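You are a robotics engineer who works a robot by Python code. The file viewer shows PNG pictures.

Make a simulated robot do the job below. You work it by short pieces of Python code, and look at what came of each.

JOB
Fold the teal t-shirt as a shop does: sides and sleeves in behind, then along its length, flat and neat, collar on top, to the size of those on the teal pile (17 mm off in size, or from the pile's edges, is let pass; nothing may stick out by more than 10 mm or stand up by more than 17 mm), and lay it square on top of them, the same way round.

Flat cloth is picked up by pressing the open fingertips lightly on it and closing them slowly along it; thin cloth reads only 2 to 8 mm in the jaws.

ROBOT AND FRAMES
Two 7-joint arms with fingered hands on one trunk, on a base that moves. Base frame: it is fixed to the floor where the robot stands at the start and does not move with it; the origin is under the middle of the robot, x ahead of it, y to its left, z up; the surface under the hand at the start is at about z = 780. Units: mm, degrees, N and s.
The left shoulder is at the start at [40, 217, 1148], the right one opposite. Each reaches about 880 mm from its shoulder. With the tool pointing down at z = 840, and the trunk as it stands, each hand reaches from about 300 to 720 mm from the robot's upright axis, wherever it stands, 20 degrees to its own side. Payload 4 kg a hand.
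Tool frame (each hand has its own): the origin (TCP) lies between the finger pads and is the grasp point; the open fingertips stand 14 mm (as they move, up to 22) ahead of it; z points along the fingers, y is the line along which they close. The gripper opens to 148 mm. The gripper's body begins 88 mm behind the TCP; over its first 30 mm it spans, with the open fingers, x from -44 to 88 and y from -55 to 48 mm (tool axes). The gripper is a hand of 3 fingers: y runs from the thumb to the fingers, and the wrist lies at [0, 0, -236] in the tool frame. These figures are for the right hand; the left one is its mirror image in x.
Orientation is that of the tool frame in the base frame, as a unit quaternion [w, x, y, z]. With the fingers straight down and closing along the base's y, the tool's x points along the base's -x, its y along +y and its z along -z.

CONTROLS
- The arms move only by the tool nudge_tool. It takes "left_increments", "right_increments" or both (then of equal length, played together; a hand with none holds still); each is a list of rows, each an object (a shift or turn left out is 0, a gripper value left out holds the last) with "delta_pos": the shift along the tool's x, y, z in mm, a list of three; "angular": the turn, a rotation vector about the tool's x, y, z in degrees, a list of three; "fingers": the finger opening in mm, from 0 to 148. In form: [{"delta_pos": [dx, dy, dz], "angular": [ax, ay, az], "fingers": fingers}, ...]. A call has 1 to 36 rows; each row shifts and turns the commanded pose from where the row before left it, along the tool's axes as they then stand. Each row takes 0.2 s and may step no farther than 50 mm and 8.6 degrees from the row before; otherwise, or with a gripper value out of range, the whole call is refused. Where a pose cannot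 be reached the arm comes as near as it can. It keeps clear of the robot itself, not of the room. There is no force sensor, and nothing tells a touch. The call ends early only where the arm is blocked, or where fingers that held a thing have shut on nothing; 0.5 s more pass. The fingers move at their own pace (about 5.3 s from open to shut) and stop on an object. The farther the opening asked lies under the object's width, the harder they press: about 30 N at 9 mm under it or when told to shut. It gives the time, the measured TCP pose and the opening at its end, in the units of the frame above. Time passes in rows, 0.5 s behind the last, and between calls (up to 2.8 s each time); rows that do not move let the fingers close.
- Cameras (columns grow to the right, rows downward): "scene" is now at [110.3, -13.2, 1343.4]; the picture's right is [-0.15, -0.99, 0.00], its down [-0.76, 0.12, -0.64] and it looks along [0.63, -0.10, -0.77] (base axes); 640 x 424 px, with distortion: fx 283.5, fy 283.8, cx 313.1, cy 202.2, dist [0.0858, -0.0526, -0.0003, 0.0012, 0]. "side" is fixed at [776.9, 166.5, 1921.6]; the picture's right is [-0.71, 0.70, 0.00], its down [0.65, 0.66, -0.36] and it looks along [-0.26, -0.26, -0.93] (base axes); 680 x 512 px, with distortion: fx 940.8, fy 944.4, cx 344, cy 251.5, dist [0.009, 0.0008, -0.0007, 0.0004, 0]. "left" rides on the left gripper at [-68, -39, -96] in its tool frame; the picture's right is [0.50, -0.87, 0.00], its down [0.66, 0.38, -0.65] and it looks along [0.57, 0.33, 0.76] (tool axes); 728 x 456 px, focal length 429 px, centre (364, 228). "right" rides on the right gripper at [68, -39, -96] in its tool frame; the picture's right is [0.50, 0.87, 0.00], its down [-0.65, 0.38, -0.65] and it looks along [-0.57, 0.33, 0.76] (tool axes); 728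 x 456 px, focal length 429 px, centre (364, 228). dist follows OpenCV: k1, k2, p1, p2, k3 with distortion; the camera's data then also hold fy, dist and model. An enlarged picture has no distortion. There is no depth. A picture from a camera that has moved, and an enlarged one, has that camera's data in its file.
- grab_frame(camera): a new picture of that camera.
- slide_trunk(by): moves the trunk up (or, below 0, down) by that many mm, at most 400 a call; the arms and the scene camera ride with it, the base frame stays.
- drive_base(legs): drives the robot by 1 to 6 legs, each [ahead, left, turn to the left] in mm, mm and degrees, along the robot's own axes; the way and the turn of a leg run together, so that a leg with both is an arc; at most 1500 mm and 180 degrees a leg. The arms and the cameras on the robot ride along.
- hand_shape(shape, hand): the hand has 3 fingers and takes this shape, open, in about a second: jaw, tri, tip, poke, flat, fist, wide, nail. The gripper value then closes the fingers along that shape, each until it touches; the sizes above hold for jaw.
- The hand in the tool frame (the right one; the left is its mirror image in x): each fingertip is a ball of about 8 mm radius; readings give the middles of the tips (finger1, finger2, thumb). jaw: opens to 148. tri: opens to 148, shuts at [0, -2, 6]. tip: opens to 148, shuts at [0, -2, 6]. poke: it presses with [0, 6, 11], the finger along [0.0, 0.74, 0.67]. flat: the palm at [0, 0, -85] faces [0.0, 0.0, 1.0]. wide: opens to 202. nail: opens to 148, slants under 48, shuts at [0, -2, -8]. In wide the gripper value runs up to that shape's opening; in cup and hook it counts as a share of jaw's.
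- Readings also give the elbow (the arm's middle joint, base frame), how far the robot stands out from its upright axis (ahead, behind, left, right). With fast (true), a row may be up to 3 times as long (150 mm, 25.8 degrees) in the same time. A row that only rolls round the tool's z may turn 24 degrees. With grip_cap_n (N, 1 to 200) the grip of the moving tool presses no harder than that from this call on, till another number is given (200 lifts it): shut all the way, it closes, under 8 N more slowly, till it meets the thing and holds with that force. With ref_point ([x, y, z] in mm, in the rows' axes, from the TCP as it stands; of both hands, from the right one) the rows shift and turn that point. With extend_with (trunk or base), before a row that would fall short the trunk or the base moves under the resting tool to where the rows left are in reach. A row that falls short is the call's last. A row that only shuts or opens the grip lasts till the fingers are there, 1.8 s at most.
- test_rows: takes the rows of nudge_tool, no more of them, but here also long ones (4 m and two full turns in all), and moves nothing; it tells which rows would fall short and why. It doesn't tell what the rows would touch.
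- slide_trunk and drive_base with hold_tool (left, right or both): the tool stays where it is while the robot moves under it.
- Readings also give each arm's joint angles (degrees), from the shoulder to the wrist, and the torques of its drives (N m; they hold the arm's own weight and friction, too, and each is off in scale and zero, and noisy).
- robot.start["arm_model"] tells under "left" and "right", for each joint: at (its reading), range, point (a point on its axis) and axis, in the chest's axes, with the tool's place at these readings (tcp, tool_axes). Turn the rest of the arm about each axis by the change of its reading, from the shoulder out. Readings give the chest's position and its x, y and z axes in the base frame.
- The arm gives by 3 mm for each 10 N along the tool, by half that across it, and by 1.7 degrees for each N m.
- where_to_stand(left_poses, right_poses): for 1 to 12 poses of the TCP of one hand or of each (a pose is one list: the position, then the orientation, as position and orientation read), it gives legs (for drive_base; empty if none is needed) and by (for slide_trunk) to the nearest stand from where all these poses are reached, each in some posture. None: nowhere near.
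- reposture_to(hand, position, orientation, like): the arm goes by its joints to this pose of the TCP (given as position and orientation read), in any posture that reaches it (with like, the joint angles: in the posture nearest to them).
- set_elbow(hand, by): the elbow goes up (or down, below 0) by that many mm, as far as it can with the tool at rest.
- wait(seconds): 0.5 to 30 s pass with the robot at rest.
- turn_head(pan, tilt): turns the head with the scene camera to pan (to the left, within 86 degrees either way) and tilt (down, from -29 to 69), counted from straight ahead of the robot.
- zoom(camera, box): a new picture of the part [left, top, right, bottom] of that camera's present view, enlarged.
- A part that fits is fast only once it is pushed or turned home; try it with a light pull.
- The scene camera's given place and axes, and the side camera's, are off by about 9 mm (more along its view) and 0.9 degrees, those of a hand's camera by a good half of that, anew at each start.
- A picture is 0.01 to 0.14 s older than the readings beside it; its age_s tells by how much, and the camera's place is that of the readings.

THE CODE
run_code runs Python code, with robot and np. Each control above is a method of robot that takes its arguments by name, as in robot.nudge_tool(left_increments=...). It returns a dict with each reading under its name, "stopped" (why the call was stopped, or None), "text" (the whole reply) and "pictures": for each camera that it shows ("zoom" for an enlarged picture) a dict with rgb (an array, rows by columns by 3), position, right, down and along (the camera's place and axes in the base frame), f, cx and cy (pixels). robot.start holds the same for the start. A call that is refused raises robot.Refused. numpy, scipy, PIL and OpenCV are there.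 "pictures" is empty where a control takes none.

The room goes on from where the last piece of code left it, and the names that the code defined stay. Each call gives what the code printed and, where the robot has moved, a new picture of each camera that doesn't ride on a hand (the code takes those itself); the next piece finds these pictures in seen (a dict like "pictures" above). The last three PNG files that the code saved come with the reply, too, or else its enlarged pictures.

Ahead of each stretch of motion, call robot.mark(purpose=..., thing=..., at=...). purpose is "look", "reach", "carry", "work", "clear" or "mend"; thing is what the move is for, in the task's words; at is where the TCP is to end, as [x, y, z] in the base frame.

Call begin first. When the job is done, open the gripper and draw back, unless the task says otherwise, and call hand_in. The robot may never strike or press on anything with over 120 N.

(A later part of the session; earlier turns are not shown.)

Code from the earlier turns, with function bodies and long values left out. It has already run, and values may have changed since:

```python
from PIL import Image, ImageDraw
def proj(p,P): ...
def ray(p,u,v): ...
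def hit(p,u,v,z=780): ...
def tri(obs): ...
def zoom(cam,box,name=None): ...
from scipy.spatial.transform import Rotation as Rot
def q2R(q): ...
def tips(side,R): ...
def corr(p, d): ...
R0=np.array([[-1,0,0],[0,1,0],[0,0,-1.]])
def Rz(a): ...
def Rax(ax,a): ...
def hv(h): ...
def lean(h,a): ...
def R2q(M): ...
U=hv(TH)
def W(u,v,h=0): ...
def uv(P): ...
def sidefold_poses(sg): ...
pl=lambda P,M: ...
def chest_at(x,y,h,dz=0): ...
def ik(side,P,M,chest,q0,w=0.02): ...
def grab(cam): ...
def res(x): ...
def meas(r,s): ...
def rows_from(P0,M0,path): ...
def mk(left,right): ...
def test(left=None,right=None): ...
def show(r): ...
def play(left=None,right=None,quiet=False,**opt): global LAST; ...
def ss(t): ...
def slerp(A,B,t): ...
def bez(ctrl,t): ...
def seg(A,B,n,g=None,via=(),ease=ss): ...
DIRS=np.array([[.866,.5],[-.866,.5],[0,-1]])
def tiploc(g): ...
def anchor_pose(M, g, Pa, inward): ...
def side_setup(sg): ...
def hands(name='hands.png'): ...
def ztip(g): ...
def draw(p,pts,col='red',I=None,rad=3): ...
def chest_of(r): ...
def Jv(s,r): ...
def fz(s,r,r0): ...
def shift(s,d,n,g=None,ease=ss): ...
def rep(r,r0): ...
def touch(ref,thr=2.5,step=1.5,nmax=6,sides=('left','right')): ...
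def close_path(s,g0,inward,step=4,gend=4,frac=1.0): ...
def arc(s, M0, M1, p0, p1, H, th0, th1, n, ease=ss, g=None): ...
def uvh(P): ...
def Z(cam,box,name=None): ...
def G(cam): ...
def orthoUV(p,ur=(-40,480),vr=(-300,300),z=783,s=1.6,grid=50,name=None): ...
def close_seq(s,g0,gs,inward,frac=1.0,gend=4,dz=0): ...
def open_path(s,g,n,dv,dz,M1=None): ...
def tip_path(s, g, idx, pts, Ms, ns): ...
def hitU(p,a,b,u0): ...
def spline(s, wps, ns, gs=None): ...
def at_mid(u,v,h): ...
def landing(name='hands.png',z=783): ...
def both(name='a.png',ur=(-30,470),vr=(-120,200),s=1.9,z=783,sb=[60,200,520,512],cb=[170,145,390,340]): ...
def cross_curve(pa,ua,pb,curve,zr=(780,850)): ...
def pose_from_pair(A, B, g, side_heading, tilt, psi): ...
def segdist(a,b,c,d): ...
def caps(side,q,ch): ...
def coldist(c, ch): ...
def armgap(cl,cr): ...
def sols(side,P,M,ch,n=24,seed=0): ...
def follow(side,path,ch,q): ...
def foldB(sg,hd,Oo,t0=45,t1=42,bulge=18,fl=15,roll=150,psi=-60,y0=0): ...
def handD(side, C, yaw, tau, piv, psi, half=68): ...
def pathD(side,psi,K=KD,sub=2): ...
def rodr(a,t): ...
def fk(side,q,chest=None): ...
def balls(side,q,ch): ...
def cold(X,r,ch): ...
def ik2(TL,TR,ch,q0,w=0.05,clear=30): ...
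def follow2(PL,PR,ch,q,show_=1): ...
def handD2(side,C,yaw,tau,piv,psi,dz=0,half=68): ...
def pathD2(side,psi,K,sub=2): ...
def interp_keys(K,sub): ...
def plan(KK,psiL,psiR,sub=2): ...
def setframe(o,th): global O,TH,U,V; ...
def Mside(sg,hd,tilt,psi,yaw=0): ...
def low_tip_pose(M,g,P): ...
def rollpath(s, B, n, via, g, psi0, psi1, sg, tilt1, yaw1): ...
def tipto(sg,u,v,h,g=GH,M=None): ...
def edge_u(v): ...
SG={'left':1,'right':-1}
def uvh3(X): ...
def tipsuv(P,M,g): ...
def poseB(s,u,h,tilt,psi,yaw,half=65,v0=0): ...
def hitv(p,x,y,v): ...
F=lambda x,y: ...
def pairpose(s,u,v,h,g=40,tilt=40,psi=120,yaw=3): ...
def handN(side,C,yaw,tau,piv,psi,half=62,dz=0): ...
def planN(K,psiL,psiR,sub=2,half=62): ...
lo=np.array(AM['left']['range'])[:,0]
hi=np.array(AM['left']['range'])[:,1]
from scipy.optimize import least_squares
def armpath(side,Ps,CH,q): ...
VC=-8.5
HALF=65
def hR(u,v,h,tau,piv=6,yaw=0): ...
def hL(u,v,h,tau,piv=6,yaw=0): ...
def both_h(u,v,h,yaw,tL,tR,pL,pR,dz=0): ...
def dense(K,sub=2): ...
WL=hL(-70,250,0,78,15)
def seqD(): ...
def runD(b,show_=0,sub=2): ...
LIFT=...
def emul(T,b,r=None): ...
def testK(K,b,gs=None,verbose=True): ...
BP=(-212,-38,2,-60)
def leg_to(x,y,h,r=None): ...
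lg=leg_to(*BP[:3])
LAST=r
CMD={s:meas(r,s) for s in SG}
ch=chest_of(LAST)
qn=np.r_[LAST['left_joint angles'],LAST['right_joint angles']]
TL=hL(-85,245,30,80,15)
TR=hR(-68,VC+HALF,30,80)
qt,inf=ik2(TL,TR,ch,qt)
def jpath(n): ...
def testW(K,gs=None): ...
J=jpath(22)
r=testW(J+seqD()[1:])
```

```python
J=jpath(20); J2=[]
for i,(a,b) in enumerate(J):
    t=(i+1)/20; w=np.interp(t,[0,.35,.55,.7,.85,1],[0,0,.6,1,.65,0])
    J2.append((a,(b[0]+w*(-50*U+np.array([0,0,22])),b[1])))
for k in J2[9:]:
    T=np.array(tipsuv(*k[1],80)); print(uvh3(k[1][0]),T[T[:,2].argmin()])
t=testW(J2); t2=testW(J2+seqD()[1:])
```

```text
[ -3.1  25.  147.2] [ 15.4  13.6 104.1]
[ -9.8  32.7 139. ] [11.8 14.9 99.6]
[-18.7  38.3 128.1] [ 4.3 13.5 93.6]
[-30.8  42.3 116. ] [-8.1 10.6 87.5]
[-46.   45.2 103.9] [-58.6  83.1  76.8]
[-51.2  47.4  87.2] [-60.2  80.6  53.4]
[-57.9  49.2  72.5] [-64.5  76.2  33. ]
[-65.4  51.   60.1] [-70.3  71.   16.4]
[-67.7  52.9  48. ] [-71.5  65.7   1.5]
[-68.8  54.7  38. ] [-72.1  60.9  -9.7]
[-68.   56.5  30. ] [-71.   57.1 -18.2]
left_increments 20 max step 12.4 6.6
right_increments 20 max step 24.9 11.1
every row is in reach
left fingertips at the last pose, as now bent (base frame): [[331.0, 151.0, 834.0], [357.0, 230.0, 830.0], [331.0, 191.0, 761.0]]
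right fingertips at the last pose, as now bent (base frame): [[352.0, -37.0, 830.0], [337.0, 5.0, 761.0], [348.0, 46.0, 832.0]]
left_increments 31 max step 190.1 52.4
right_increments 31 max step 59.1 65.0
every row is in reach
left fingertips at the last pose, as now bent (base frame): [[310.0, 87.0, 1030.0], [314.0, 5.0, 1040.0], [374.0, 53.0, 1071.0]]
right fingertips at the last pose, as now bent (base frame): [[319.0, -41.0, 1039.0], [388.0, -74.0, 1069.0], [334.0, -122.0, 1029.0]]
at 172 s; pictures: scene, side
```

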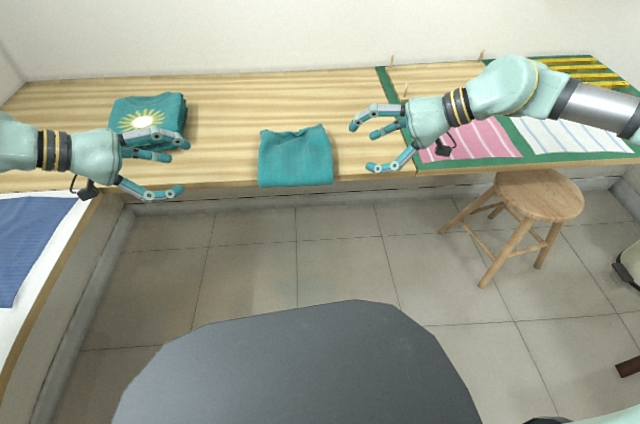

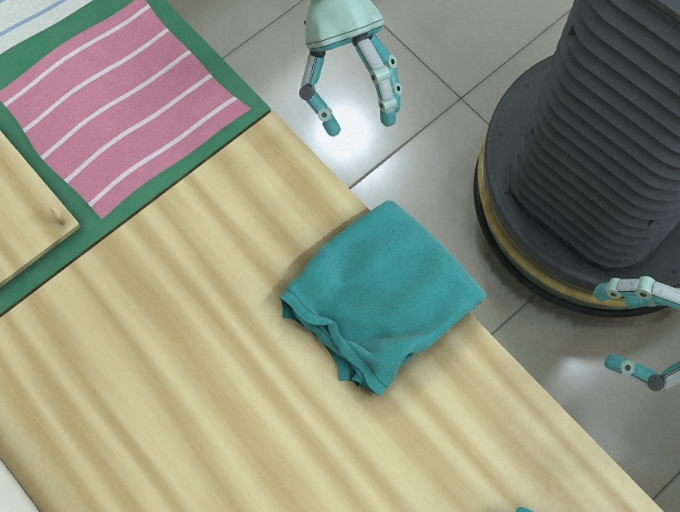

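```python
TR=hR(-68,VC+HALF,16,80); TL=hL(-85,245,20,80,15); qt,inf=ik2(TL,TR,ch,qt)
n=27; J=jpath(n); J2=[]
for i,(a,b) in enumerate(J):
    t=(i+1)/n; w=np.interp(t,[0,.35,.55,.7,.85,1],[0,0,.6,1,.65,0])
    J2.append((a,(b[0]+w*(-50*U+np.array([0,0,28])),b[1])))
t=testW(J2)
if 'every row' in t['text']:
    robot.mark(purpose='reach',thing='fold of the teal t-shirt, to turn it over',at=TR[0].round().tolist())
    r=play([(*k[0],80) for k in J2],[(*k[1],80) for k in J2]); REF=r
    print(r['left_joint angles'],r['right_joint angles'],r['chest position'])
    a,b=hands('hands.png')
```

```text
left_increments 27 max step 9.2 4.9
right_increments 27 max step 18.1 8.2
every row is in reach
left fingertips at the last pose, as now bent (base frame): [[331.0, 151.0, 824.0], [357.0, 229.0, 820.0], [331.0, 191.0, 751.0]]
right fingertips at the last pose, as now bent (base frame): [[352.0, -37.0, 817.0], [338.0, 5.0, 747.0], [348.0, 46.0, 819.0]]
left [334.1 192.6 799.6] err [ 0.7 -0.2 -0.4] [-0.1  0.2 -0.1] gap 79.2 tipz [np.float64(823.7), np.float64(819.9), np.float64(751.5)] tq [10.85, 5.13, 7.01, 1.98, -0.55, -0.5, 0.09]
right [340.    4.6 795.1] err [ 0.4  1.  -0.9] [-0.   0.   0.2] gap 79.5 tipz [np.float64(816.7), np.float64(747.6), np.float64(818.8)] tq [14.24, -1.17, 5.84, 1.33, -0.63, -0.76, -0.02]
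t 178.4 stopped None
[51.5, 59.1, -92.2, 117.8, -28.9, -52.3, 125.9] [74.4, 3.4, -123.3, 105.3, 40.7, -132.3, -69.2] [-208.0, -37.6, 1088.8]
at 178 s; pictures: scene, side, hands.png
```

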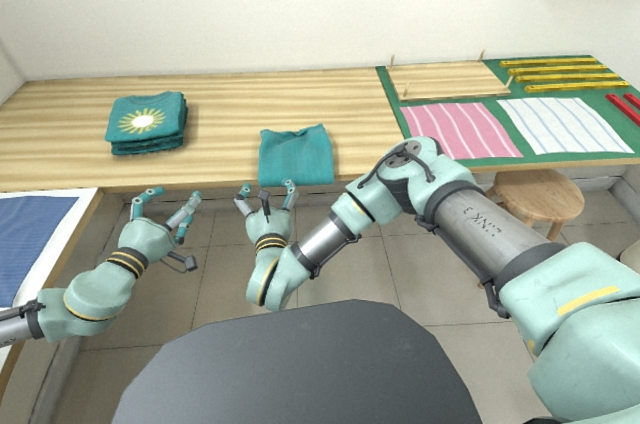

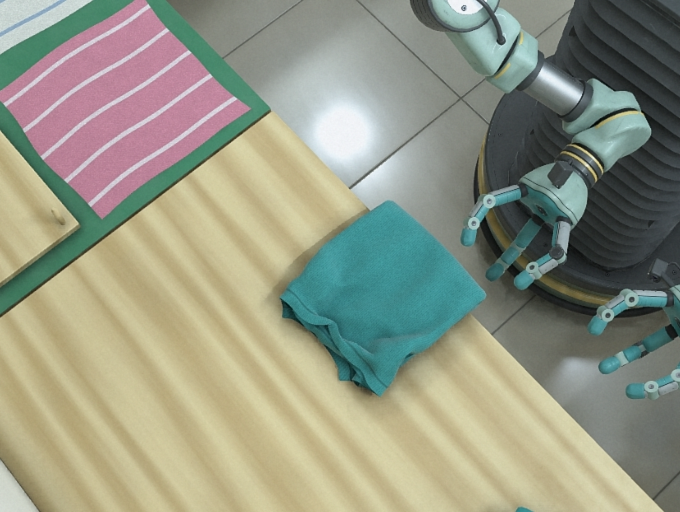

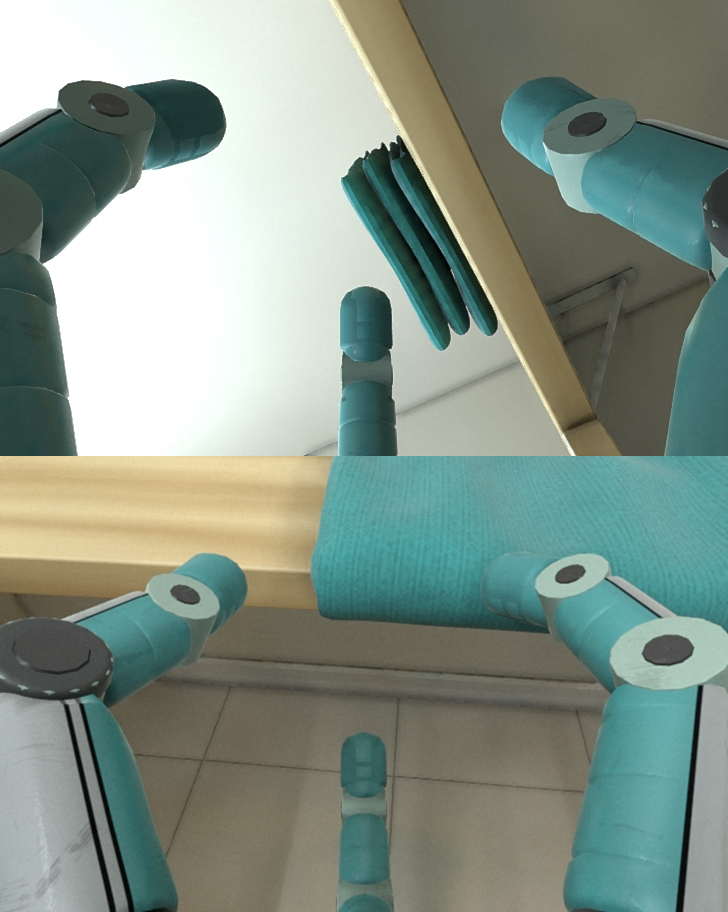

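```python
a=G('left'); b=G('right')
pS=Z('scene',[95,85,205,160],'p1.png'); pL=Z('left',[300,120,540,370],'p2.png')
nS=Z('scene',[245,115,345,195],'n1.png')
print('table top edge',[uvh3(hit(b,*p,780)) for p in[(0,92),(310,108)]],'bottom',[uvh3(hit(b,*p,760)) for p in[(0,135),(315,152)]])
for px in[(320,158),(400,166),(545,176)]: print([uvh3(hit(b,*px,780+h)) for h in(0,-5,-10,-15)])
for px in[(312,105),(318,50),(330,5)]: print([uvh3(hit(b,*px,780+h)) for h in(10,20)])
sd=Z('side',[250,180,510,410])
for px in[(360,44),(470,150),(577,258)]: print('side',[uvh3(hit(sd,*px,780+h)) for h in(-5,5)])
print([(uvh3(t),proj(b,t).round(0)) for t in tips('right',LAST)])
```

```text
table top edge [array([  4.3, 229.6,   0. ]), array([ 4.4, 85.9,  0. ])] bottom [array([ -2.3, 239.4, -20. ]), array([ -1.1,  84.8, -20. ])]
[array([-27.1,  76.2,   0. ]), array([-21.6,  77.6,  -5. ]), array([-16.,  79., -10.]), array([-10.5,  80.4, -15. ])]
[array([-28.9,  45.4,   0. ]), array([-23.4,  45.4,  -5. ]), array([-17.9,  45.4, -10. ]), array([-12.5,  45.4, -15. ])]
[array([-29.5,  -7.8,   0. ]), array([-24.1, -10.2,  -5. ]), array([-18.6, -12.6, -10. ]), array([-13.2, -15. , -15. ])]
[array([-7.5, 81.8, 10. ]), array([-21.7,  78.2,  20. ])]
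[array([34.7, 86.6, 10. ]), array([16.4, 82.5, 20. ])]
[array([81.1, 88.1, 10. ]), array([58.1, 83.9, 20. ])]
side [array([ -29.3, -103.5,   -5. ]), array([ -25.9, -100.5,    5. ])]
side [array([-31.8, -11.3,  -5. ]), array([-28.4,  -9.1,   5. ])]
side [array([-32.2,  77.1,  -5. ]), array([-28.8,  78.6,   5. ])]
[(array([-53.4,  18.1,  36.7]), array([504., 133.])), (array([-70.1,  57.6, -32.4]), array([358., 302.])), (array([-61.6,  99.5,  38.8]), array([200., 129.]))]
at 178 s; pictures: p1.png, p2.png, n1.png
```

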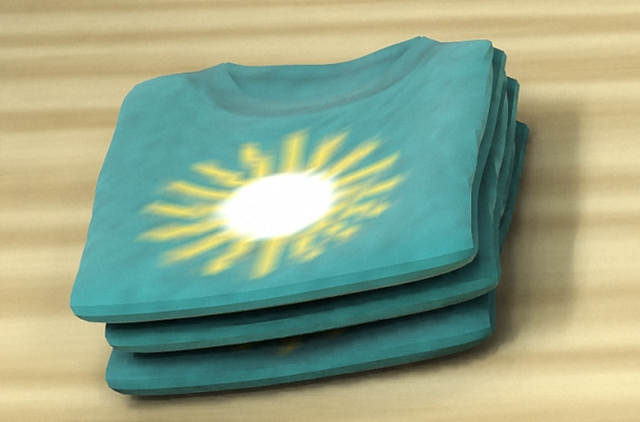

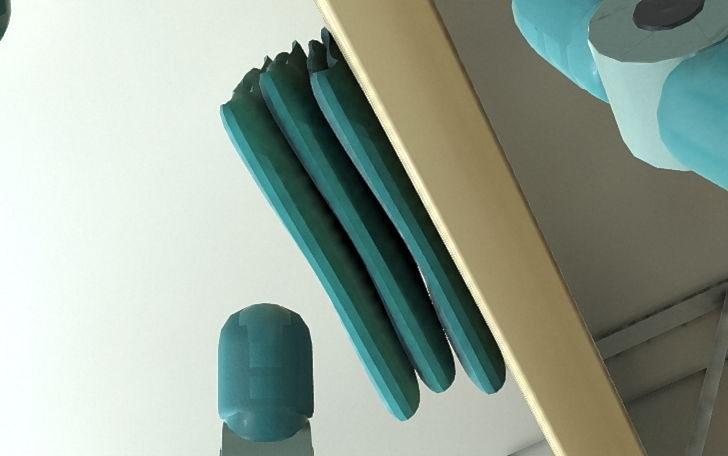

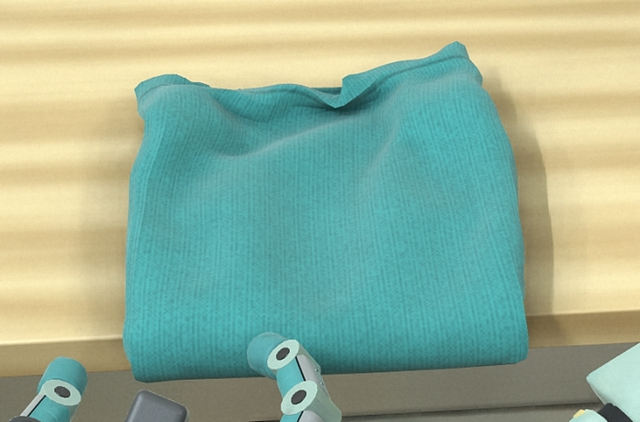

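```python
VC=-9.5
def wpose(side,C,yaw,tau,piv):
    sg=-1 if side=='left' else 1
    return (np.array(C,float)+hv(yaw+90)*sg*HALF, lean(yaw,tau)@lean(yaw+sg*90,piv)@Rz(yaw+(-90 if side=='left' else 150))@R0)
def wboth(C,yaw,tau,piv): return (wpose('left',C,yaw,tau,piv),wpose('right',C,yaw,tau,piv))
def arcK(keys,sub):
    return [both_h(*k) for k in interp_keys(keys,sub)]
bnow=(*LAST['robot x, y, heading'],LAST['chest position'][2]-1147.3)
for HALF in(65,60,55,50):
    R2=hR(0,VC+HALF-2,52,15)
    K=[(WL,hR(-14,VC+HALF,16,80)),(WL,hR(-6,VC+HALF,32,80)),(WL,R2),(hL(-70,70,-5,80,12),R2),(hL(-60,VC-HALF,14,80,8),R2),(hL(-14,VC-HALF,16,80),R2),(hL(-6,VC-HALF,50,80),R2),(hL(-6,VC-HALF,32,80),R2)]+arcK(LIFT,2)
    B2=(45,95,15,bnow[3]); LAY=[wboth((762,340,1050),-173,-35,-8),wboth((762,340,1010),-173,-38,-8),wboth((690,331,975),-173,-45,-8),wboth((610,322,920),-173,-55,-8),wboth((560,316,858),-173,-65,-8)]
    print('HALF',HALF); r=testK(K+LAY,[bnow]*len(K)+[B2]*len(LAY),gs=[(80,80)]+[(80,14)]*6+[(14,14)]*(len(K)+len(LAY)-7))
```

```text
HALF 65
every row is in reach
left fingertips at the last pose, as now bent (base frame): [[353.0, 161.0, 831.0], [334.0, 80.0, 836.0], [373.0, 117.0, 899.0]]
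right fingertips at the last pose, as now bent (base frame): [[329.0, 34.0, 836.0], [360.0, -10.0, 898.0], [331.0, -48.0, 831.0]]
HALF 60
every row is in reach
left fingertips at the last pose, as now bent (base frame): [[352.0, 156.0, 831.0], [333.0, 75.0, 836.0], [373.0, 112.0, 899.0]]
right fingertips at the last pose, as now bent (base frame): [[330.0, 39.0, 836.0], [360.0, -5.0, 898.0], [331.0, -43.0, 831.0]]
HALF 55
every row is in reach
left fingertips at the last pose, as now bent (base frame): [[351.0, 151.0, 831.0], [333.0, 70.0, 836.0], [372.0, 107.0, 899.0]]
right fingertips at the last pose, as now bent (base frame): [[330.0, 44.0, 836.0], [361.0, 0.0, 898.0], [332.0, -38.0, 830.0]]
HALF 50
every row is in reach
left fingertips at the last pose, as now bent (base frame): [[351.0, 146.0, 831.0], [332.0, 65.0, 836.0], [372.0, 102.0, 899.0]]
right fingertips at the last pose, as now bent (base frame): [[330.0, 49.0, 836.0], [361.0, 5.0, 898.0], [332.0, -33.0, 831.0]]
at 178 s; pictures: scene, side
```

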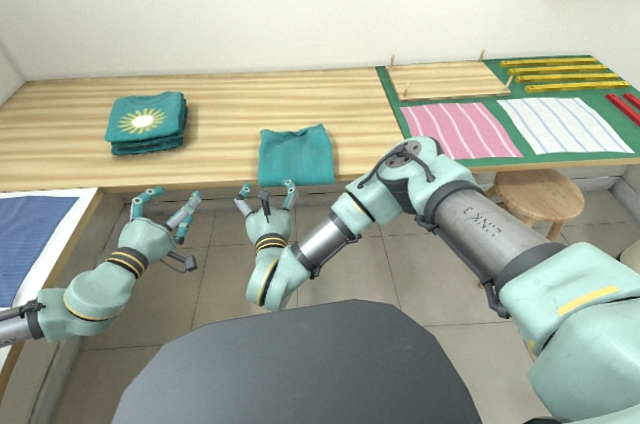

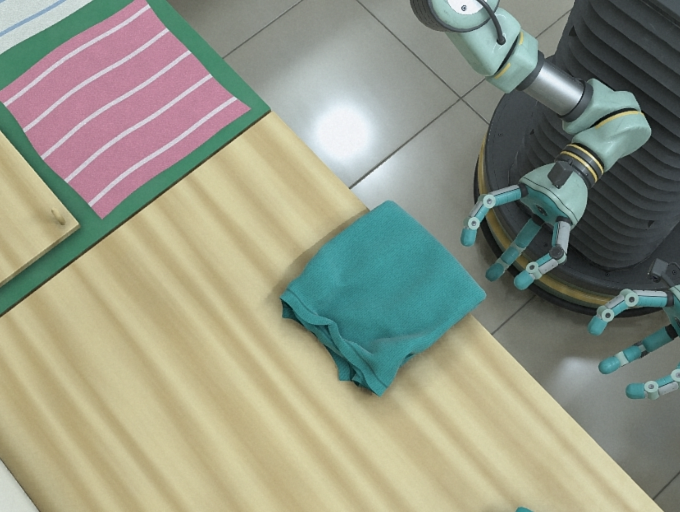

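```python
for HALF in(44,38,25):
    R2=hR(0,VC+HALF-2,52,15)
    K=[(WL,hR(-14,VC+HALF,16,80)),(WL,hR(-6,VC+HALF,32,80)),(WL,R2),(hL(-70,70,-5,80,12),R2),(hL(-60,VC-HALF,14,80,8),R2),(hL(-14,VC-HALF,16,80),R2),(hL(-6,VC-HALF,50,80),R2),(hL(-6,VC-HALF,32,80),R2)]+arcK(LIFT,2)
    print('HALF',HALF); r=testK(K,bnow,gs=[(80,80)]+[(80,14)]*6+[(14,14)]*(len(K)-7))
HALF=62
```

```text
HALF 44
every row is in reach
left fingertips at the last pose, as now bent (base frame): [[313.0, 66.0, 1030.0], [317.0, -16.0, 1039.0], [377.0, 32.0, 1070.0]]
right fingertips at the last pose, as now bent (base frame): [[317.0, -20.0, 1039.0], [386.0, -53.0, 1070.0], [332.0, -101.0, 1029.0]]
HALF 38
every row is in reach
left fingertips at the last pose, as now bent (base frame): [[313.0, 60.0, 1030.0], [317.0, -22.0, 1039.0], [377.0, 26.0, 1070.0]]
right fingertips at the last pose, as now bent (base frame): [[316.0, -14.0, 1039.0], [385.0, -47.0, 1070.0], [331.0, -95.0, 1029.0]]
HALF 25
every row is in reach
left fingertips at the last pose, as now bent (base frame): [[315.0, 47.0, 1029.0], [319.0, -35.0, 1039.0], [379.0, 13.0, 1070.0]]
right fingertips at the last pose, as now bent (base frame): [[315.0, -1.0, 1039.0], [383.0, -34.0, 1070.0], [330.0, -82.0, 1029.0]]
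at 178 s; pictures: scene, side
```

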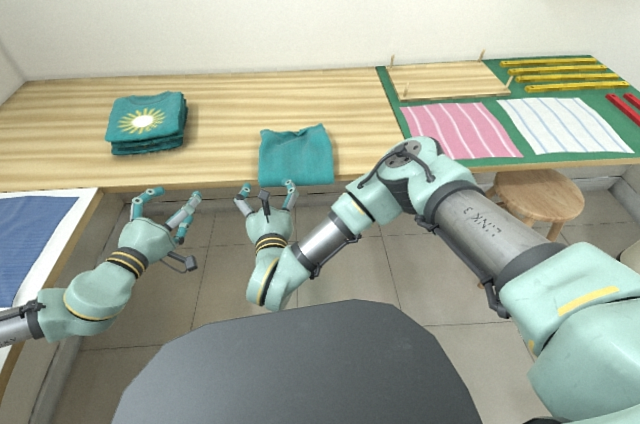

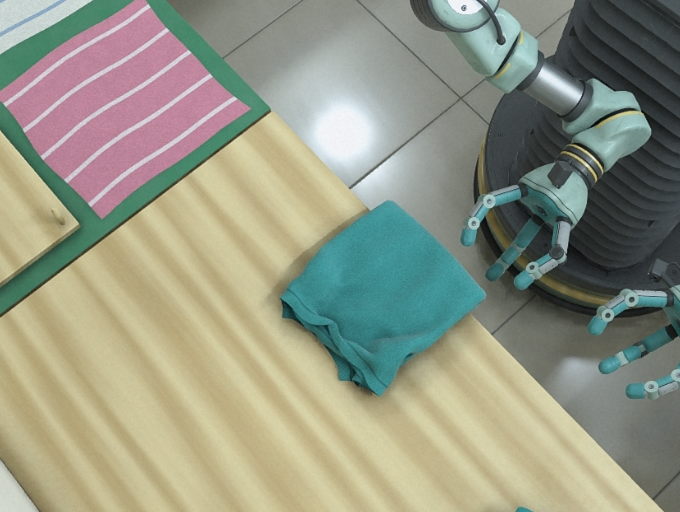

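```python
ch=chest_of(LAST); qn=np.r_[LAST['left_joint angles'],LAST['right_joint angles']]
def overlay(p,name=None):
    I=Image.fromarray(p['rgb']); D=ImageDraw.Draw(I)
    for s in SG:
        P,M,X,rad=balls(s,np.array(LAST[s+'_joint angles']),chest_of(LAST))
        for x,rr in zip(X,rad):
            z=(x-p['position'])@p['along']
            if z<150: continue
            c=proj(p,x); R=rr*p['f']/z; D.ellipse([c[0]-R,c[1]-R,c[0]+R,c[1]+R],outline=(255,0,0))
    return np.array(I)
Image.fromarray(np.vstack([np.pad(overlay(G('scene')),((0,0),(0,40),(0,0))),overlay(G('side'))])).save('ov.png')
def ikq3(s,T,ch,q,q3):
    def f(x):
        P,M,_=fk(s,x,ch); return np.r_[P-T[0],200*Rot.from_matrix(M@T[1].T).as_rotvec(),.5*(x[2]-q3)]
    z=least_squares(f,np.clip(q,lo+1,hi-1),bounds=(lo,hi),max_nfev=40); return z.x,np.linalg.norm(z.fun[:6])
def clr(qL,qR,ch):
    A=balls('left',qL,ch);B=balls('right',qR,ch); dd=np.linalg.norm(A[2][:,None]-B[2][None],axis=2)-A[3][:,None]-B[3][None]
    d2=dd.copy(); d2[6:,6:]=999
    return dd,d2,cold(A[2],A[3],ch).min(),cold(B[2],B[3],ch).min()
R2=hR(0,VC+HALF-2,52,15)
KD=[(hL(-70,70,-5,80,12),R2),(hL(-60,VC-HALF,14,80,8),R2),(hL(-6,VC-HALF,32,80),R2)]+[both_h(*k) for k in LIFT]
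qL=qn[:7].copy(); qR=np.array([71,8,-76,76,89,-104,-136.])
for i,(a,b) in enumerate(KD):
    qL,_=ikq3('left',a,ch,qL,-90); qR,_=ikq3('right',b,ch,qR,-85); rows=[]
    for l3 in(-70,-95,-120,-140):
        ql,el=ikq3('left',a,ch,qL,l3); row=[]
        for r3 in(-70,-95,-120,-140):
            qr,er=ikq3('right',b,ch,qR,r3); dd,d2,cl,cr=clr(ql,qr,ch); row.append('%4.0f'%d2.min())
        rows.append(' '.join(row)+' (col %3.0f)'%cl)
    print(i,'hands %.0f'%dd[6:,6:].min(),' | '.join(rows))
```

```text
0 hands 41  136  136  136  136 (col  45) |  136  136  136  136 (col  45) |  136  136  136  136 (col  45) |  136  136  136  136 (col  45)
1 hands 60  125  132  132  132 (col  -3) |  125  132  132  132 (col  17) |  125  132  132  132 (col  29) |   93   93   93   93 (col  38)
2 hands 28   96   99   99   99 (col  -8) |   96   99   99   99 (col  14) |   96   99   99   99 (col  39) |   75   75   75   75 (col  63)
3 hands 24   59   87   87   87 (col  21) |   59   87   87   87 (col  62) |   59   87   87   87 (col 100) |   59   87   87   87 (col 100)
4 hands 17   43   60   63   64 (col  75) |   43   60   63   64 (col 129) |   43   60   63   64 (col 156) |   43   60   63   64 (col 156)
5 hands 20   67   81   79   76 (col 124) |   67   81   79   76 (col 144) |   67   81   79   76 (col 144) |   67   81   79   76 (col 144)
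6 hands 27   86   86   86   84 (col 148) |   86   86   86   84 (col 178) |   86   86   86   84 (col 178) |   87   87   87   84 (col 177)
7 hands 31   67   67   67   67 (col 153) |   67   67   67   67 (col 198) |   67   67   67   67 (col 220) |   67   67   67   67 (col 220)
8 hands 33   66   66   66   66 (col 164) |   66   66   66   66 (col 206) |   66   66   66   66 (col 238) |   66   66   66   66 (col 257)
at 178 s; pictures: ov.png
```

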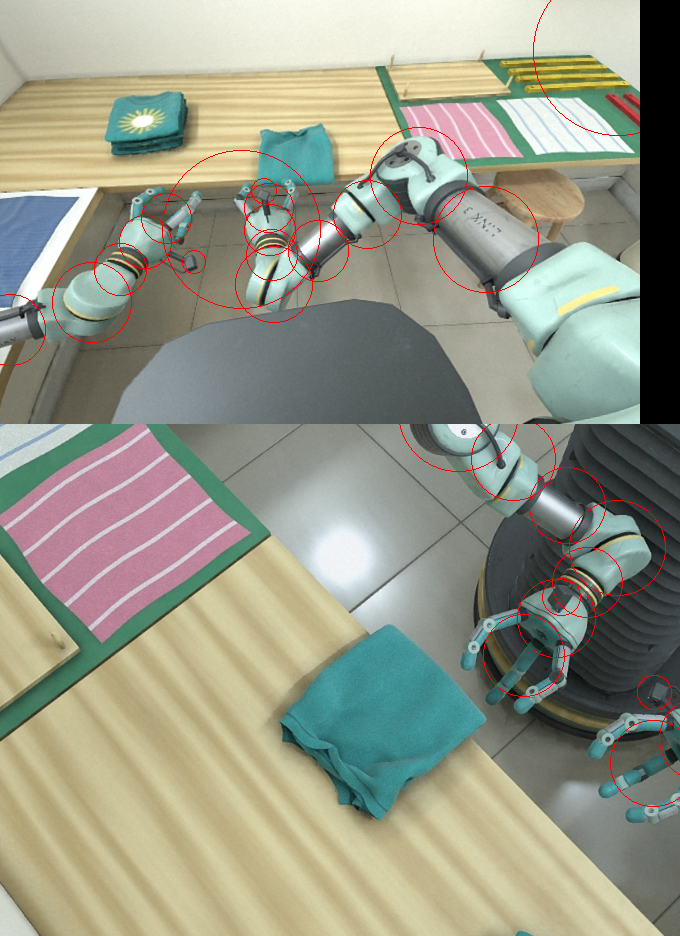

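```python
def handpts(side,T,g):
    P,M=T; f=(g-14)/66; sx=1 if side=='right' else -1
    prof=np.array([[33,-92],[49+20*f,-36-8*f],[35+30*f,-9-3*f],[8+g/2,5.4]]); X=[];R=[]
    for d in DIRS:
        for j in range(3):
            for t in np.linspace(0,1,6):
                r_,z_=prof[j]*(1-t)+prof[j+1]*t; X.append([d[0]*r_,d[1]*r_,z_]); R.append((14,13,10)[j])
    for z_,r_ in((-105,50),(-130,46),(-160,34),(-190,36),(-236,60)): X.append([0,0,z_]);R.append(r_)
    X+=[[sx*76,-44,-104],[sx*68,-39,-135],[sx*50,-29,-110]];R+=[22,14,14]
    return P+np.array(X)@M.T,np.array(R)
def hclr(TL,TR,gl,gr):
    A,ra=handpts('left',TL,gl);B,rb=handpts('right',TR,gr); return (np.linalg.norm(A[:,None]-B[None],axis=2)-ra[:,None]-rb[None]).min()
p=G('side'); I=Image.fromarray(p['rgb']); D=ImageDraw.Draw(I)
X,R=handpts('right',meas(LAST,'right'),80)
for x,rr in zip(X,R):
    z=(x-p['position'])@p['along']; c=proj(p,x); q_=rr*p['f']/z; D.ellipse([c[0]-q_,c[1]-q_,c[0]+q_,c[1]+q_],outline=(255,0,0))
I.crop((420,60,680,320)).resize((780,780)).save('ov.png')
sw=[(hL(-85,245,20,80,15),R2),(hL(-75,110,-5,80,13),R2),(hL(-72,10,-5,80,11),R2),(hL(-62,VC-HALF,14,80,8),R2),(hL(-14,VC-HALF,16,80),R2),(hL(-10,VC-HALF,40,80),R2)]
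print([round(hclr(a,b,80,14)) for a,b in dense(sw,4)])
print([round(hclr(a,b,14,14)) for a,b in [(hL(-6,VC-HALF,32,80),R2)]+arcK(LIFT,4)])
print([round(hclr(*wboth((560,316,858),-173,-65,-8),g,g)) for g in(14,30,50)])
```

```text
[129, 97, 68, 43, 30, 27, 35, 24, 16, 9, 12, 23, 37, 33, 30, 29, 21, 18, 15, 12, 9]
[35, 25, 23, 21, 20, 20, 21, 22, 22, 23, 24, 24, 25, 26, 24, 23, 22, 22, 21, 21, 21, 22]
[22, 14, 4]
at 178 s; pictures: ov.png
```

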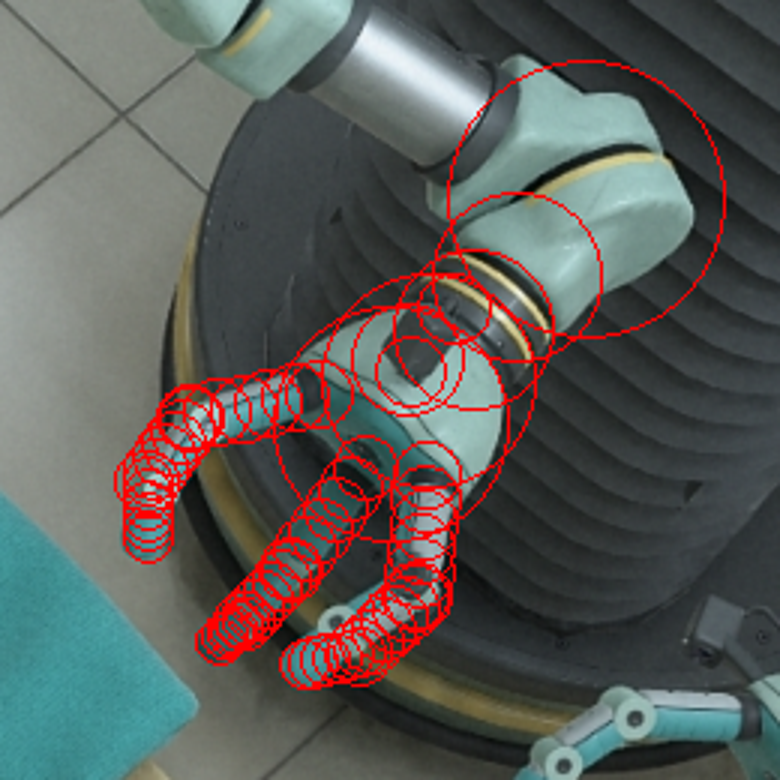

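```python
HALF=62
MR=hR(0,0,0,80)[1]; vR=VC+HALF
def lt(M,g,u,v,h): return (*low_tip_pose(M,max(g,14),W(u,v,h)),float(g))
path=spline('right',[lt(MR,84,-42,vR+2,-25)[:2],lt(MR,84,-11,vR+1,-24)[:2]],[3,3],84)
path+=[lt(MR,g,u,vR+1,h) for g,u,h in[(80,-11,-19),(75,-11,-11),(70,-11,-3),(65,-10,5),(60,-7,11),(56,-3,15)]]
print(tipsuv(*path[5][:2],84),tipsuv(*path[-1][:2],56))
t=test(None,path)
if 'every row' in t['text']:
    robot.mark(purpose='reach',thing='fold of the teal t-shirt, to turn it over',at=path[-1][0].round().tolist())
    r=play(None,path,grip_cap_n=16)
    b=G('right'); Image.fromarray(b['rgb']).save('r.png'); sd=Z('side',[270,150,560,410],'sd.png')
```

```text
[array([ 6.5, 10.4, 49.1]), array([-11. ,  53.5, -24. ]), array([-2.4, 96.6, 50.6])] [array([ 9.6, 22.5, 67.6]), array([-3. , 53.5, 15. ]), array([ 3.2, 84.5, 68.7])]
right_increments 12 max step 12.7 0.0
every row is in reach
right fingertips at the last pose, as now bent (base frame): [[417.0, -44.0, 852.0], [403.0, -3.0, 783.0], [414.0, 39.0, 854.0]]
left [334.1 192.5 799.7] err [ 0.7 -0.3 -0.3] [-0.1  0.2 -0.1] gap 79.2 tipz [np.float64(823.8), np.float64(820.0), np.float64(751.6)] tq [9.96, 5.27, 7.0, 1.71, -0.61, -0.4, 0.15]
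right [405.8  -2.6 830.4] err [ 0.6  1.1 -1. ] [ 0.  -0.   0.3] gap 55.1 tipz [np.float64(845.3), np.float64(794.1), np.float64(848.0)] tq [16.29, -0.32, 5.91, -0.13, -0.7, -0.69, -0.04]
t 181.2 stopped None
at 181 s; pictures: scene, side, r.png, sd.png
```

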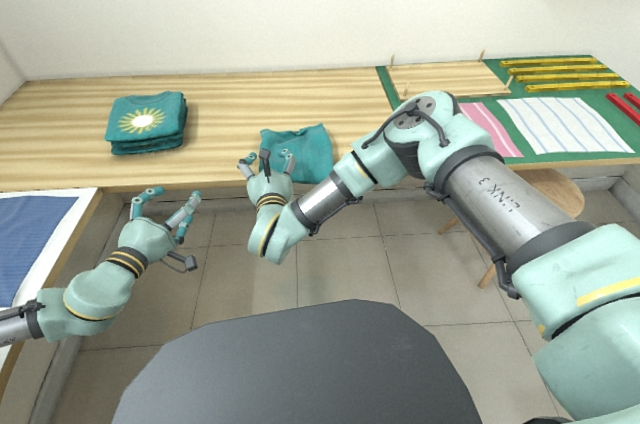

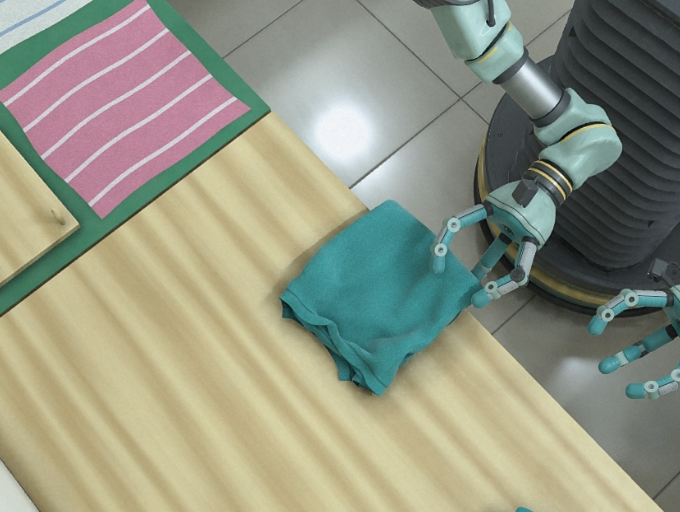

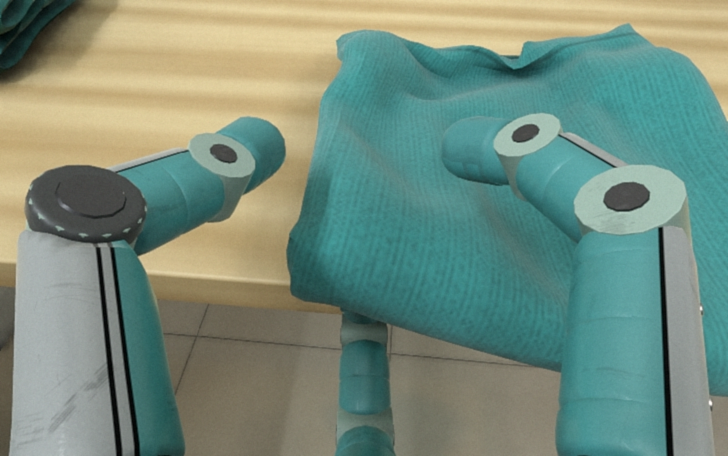

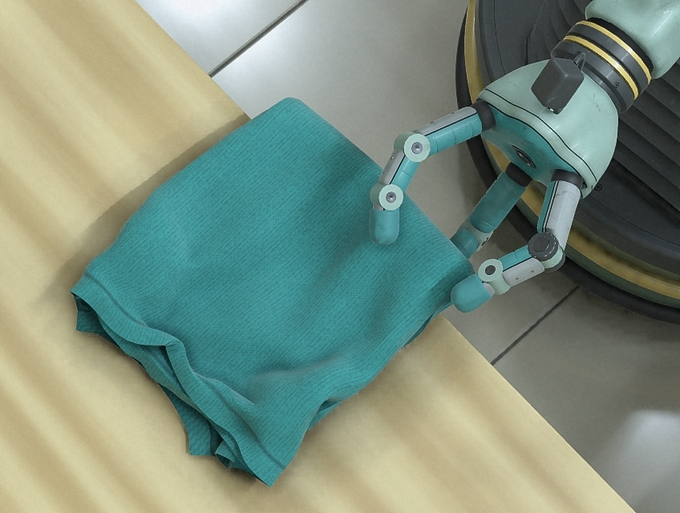

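```python
for px in[(466,257),(430,222),(375,165),(300,99)]: print('side',[uvh3(hit(sd,*px,780+h)) for h in(5,20,35)])
for px in[(292,295),(365,315),(450,340),(560,372)]: print('right',[uvh3(hit(b,*px,780+h)) for h in(10,20,30)])
for px in[(287,255),(305,180),(322,100)]: print('right edge',[uvh3(hit(b,*px,780+h)) for h in(25,35,45)])
zr=Z('right',[220,150,480,360],'r.png'); zs=Z('scene',[235,135,315,200],'n1.png')
print([(uvh3(t),proj(b,t).round(0)) for t in tips('right',LAST)])
```

```text
side [array([-36.3,  57.8,   5. ]), array([-31.1,  60.2,  20. ]), array([-25.9,  62.7,  35. ])]
side [array([-35.6,  25.1,   5. ]), array([-30.4,  28. ,  20. ]), array([-25.2,  30.9,  35. ])]
side [array([-36.2, -27.5,   5. ]), array([-31. , -23.9,  20. ]), array([-25.7, -20.3,  35. ])]
side [array([-31.3, -94.9,   5. ]), array([-26.1, -90.4,  20. ]), array([-20.9, -85.9,  35. ])]
right [array([-7.2, 77.8, 10. ]), array([-12.8,  75.2,  20. ]), array([-18.5,  72.6,  30. ])]
right [array([-12.7,  50.6,  10. ]), array([-17.9,  50. ,  20. ]), array([-23.1,  49.3,  30. ])]
right [array([-19.2,  21.1,  10. ]), array([-24. ,  22.7,  20. ]), array([-28.7,  24.2,  30. ])]
right [array([-26.8, -13.6,  10. ]), array([-31. ,  -9.5,  20. ]), array([-35.2,  -5.4,  30. ])]
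right edge [array([-0.1, 78.9, 25. ]), array([-7. , 75.9, 35. ]), array([-13.9,  72.9,  45. ])]
right edge [array([37. , 79.7, 25. ]), array([27. , 76.6, 35. ]), array([17. , 73.5, 45. ])]
right edge [array([91.8, 81.8, 25. ]), array([77.3, 78.5, 35. ]), array([62.8, 75.2, 45. ])]
[(array([11. , 24.4, 65.3]), array([464., 154.])), (array([-1.9, 54.3, 14.1]), array([357., 282.])), (array([ 4. , 85.8, 68. ]), array([243., 151.]))]
at 181 s; pictures: r.png, n1.png
```

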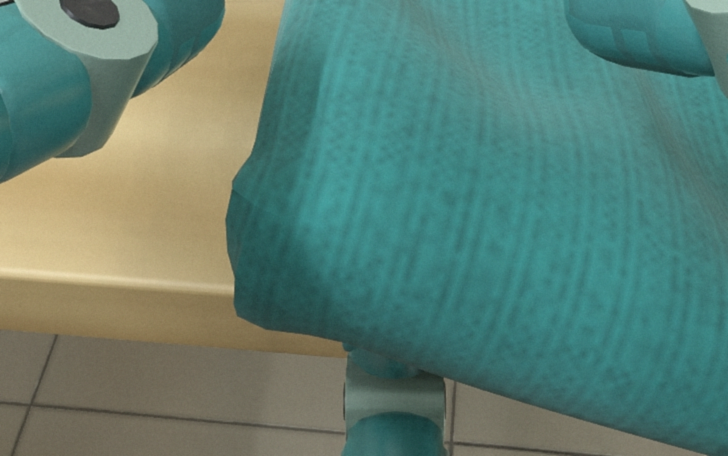

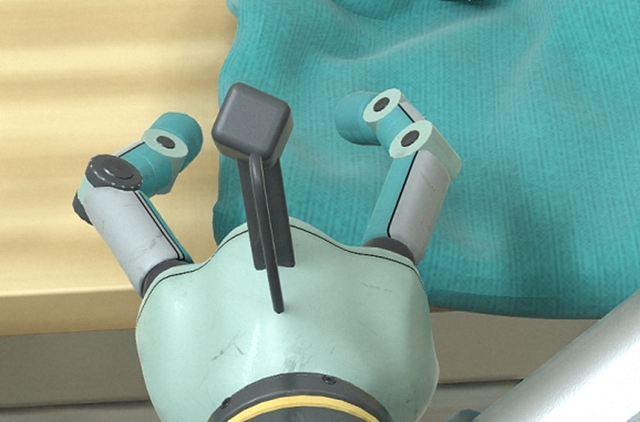

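```python
for sgn in(1,-1):
    M2=MR@Rz(sgn*12); print(sgn,tipsuv(*low_tip_pose(M2,44,W(-3,vR+1,15)),44))
sgn=1 if tipsuv(*low_tip_pose(MR@Rz(12),44,W(-3,vR+1,15)),44)[2][1]<tipsuv(*low_tip_pose(MR@Rz(-12),44,W(-3,vR+1,15)),44)[2][1] else -1
SGN_R=sgn
gs=[51,46,41,36,31,26,21,16,10,4,0,0]
path=[lt(MR@Rz(sgn*12*min(1,(i+1)/2)),g,-3,vR+1,15) for i,g in enumerate(gs)]
r=play(None,path)
b=G('right'); Image.fromarray(b['rgb']).save('r.png'); sd=Z('side',[270,150,560,410],'sd.png'); print(uvh3(CMD['right'][0]))
```

```text
1 [array([ 7.3, 18.9, 52.4]), array([-3. , 53.5, 15. ]), array([ 3.9, 69.5, 64. ])]
-1 [array([ 7.2, 37.5, 63.4]), array([-3. , 53.5, 15. ]), array([ 0.1, 88.1, 53.7])]
left [334.1 192.5 799.7] err [ 0.7 -0.3 -0.3] [-0.1  0.2 -0.1] gap 79.2 tipz [np.float64(823.8), np.float64(820.0), np.float64(751.6)] tq [10.02, 5.38, 7.0, 1.65, -0.67, -0.44, 0.15]
right [402.   -5.6 809.4] err [ 0.3  1.  -0.9] [-0.2  0.1  0.3] gap 18.9 tipz [np.float64(813.8), np.float64(797.7), np.float64(817.5)] tq [15.6, -0.94, 5.99, 0.41, -0.66, -0.73, -0.05]
t 184.6 stopped None
[-5.4 49.8 30.3]
at 185 s; pictures: scene, side, r.png, sd.png
```

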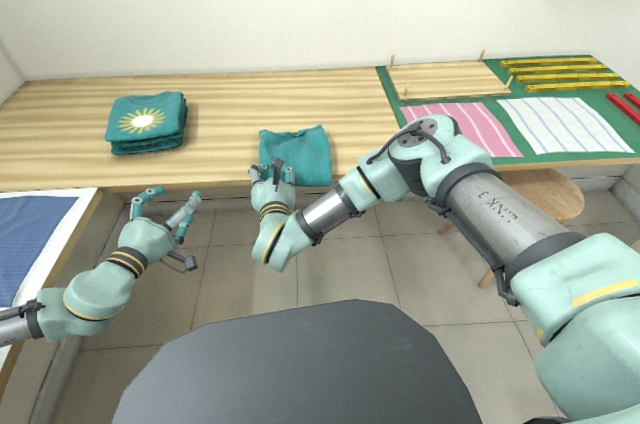

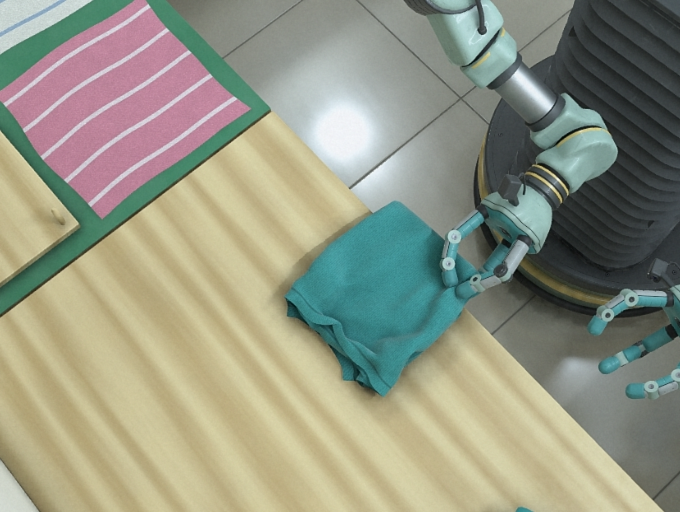

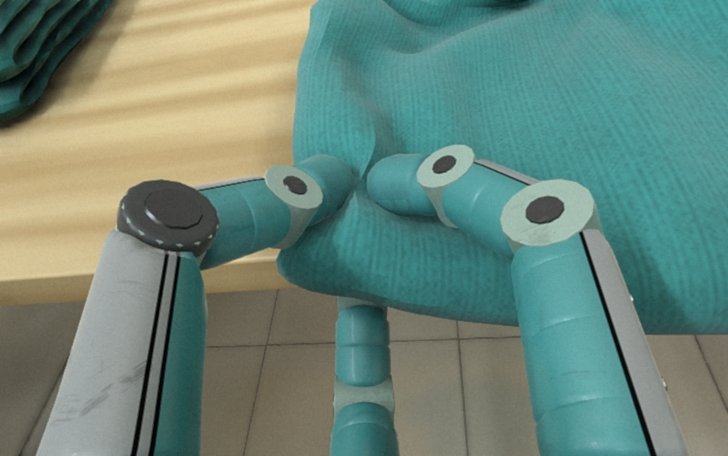

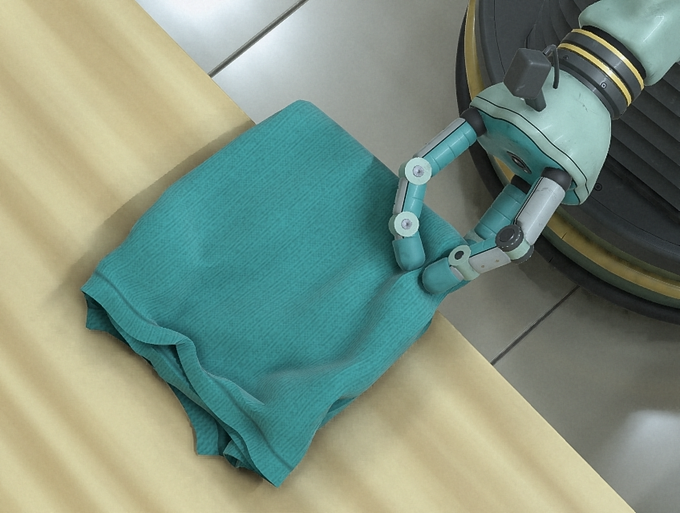

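```python
R2=hR(2,50,53,15)
pr=seg(CMD['right'],R2,12,ease=lambda t:.6*t+.4*ss(t))
pl=seg(CMD['left'],hL(-85,190,-25,80,15),12,80,ease=lambda t:ss(t)**2)
print([round(hclr(a[:2],b[:2],80,19)) for a,b in zip(pl,pr)])
t=test(pl,pr)
if 'every row' in t['text']:
    robot.mark(purpose='work',thing='fold of the teal t-shirt: raise its corner',at=R2[0].round().tolist())
    r=play(pl,pr); print(r['left_joint angles'],r['right_joint angles'])
    b=G('right'); Image.fromarray(b['rgb']).save('r.png'); sd=Z('side',[270,150,560,410],'sd.png'); zs=Z('scene',[235,110,355,205],'n1.png')
```

```text
[93, 93, 94, 95, 96, 98, 101, 97, 93, 92, 93, 94]
left_increments 12 max step 11.6 0.0
right_increments 12 max step 2.4 6.4
every row is in reach
left fingertips at the last pose, as now bent (base frame): [[328.0, 96.0, 779.0], [353.0, 175.0, 776.0], [328.0, 136.0, 707.0]]
right fingertips at the last pose, as now bent (base frame): [[416.0, -14.0, 830.0], [399.0, -4.0, 826.0], [417.0, 5.0, 831.0]]
left [330.8 138.2 755. ] err [0.5 0.3 0. ] [-0.1  0.2  0.1] gap 79.2 tipz [np.float64(779.1), np.float64(775.3), np.float64(706.9)] tq [10.49, 4.1, 6.58, 2.36, -0.6, -0.41, 0.07]
right [409.   -5.9 831.8] err [-0.1  1.  -1.2] [-0.1 -0.3  0.2] gap 16.6 tipz [np.float64(830.1), np.float64(824.8), np.float64(830.7)] tq [18.12, -0.36, 6.8, -1.86, 0.05, -0.06, -0.09]
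t 187.5 stopped None
[46.2, 49.5, -92.4, 113.2, -29.9, -59.2, 125.9] [98.2, 7.0, -110.7, 73.0, 111.3, -73.9, -147.7]
at 188 s; pictures: scene, side, r.png, sd.png, n1.png
```

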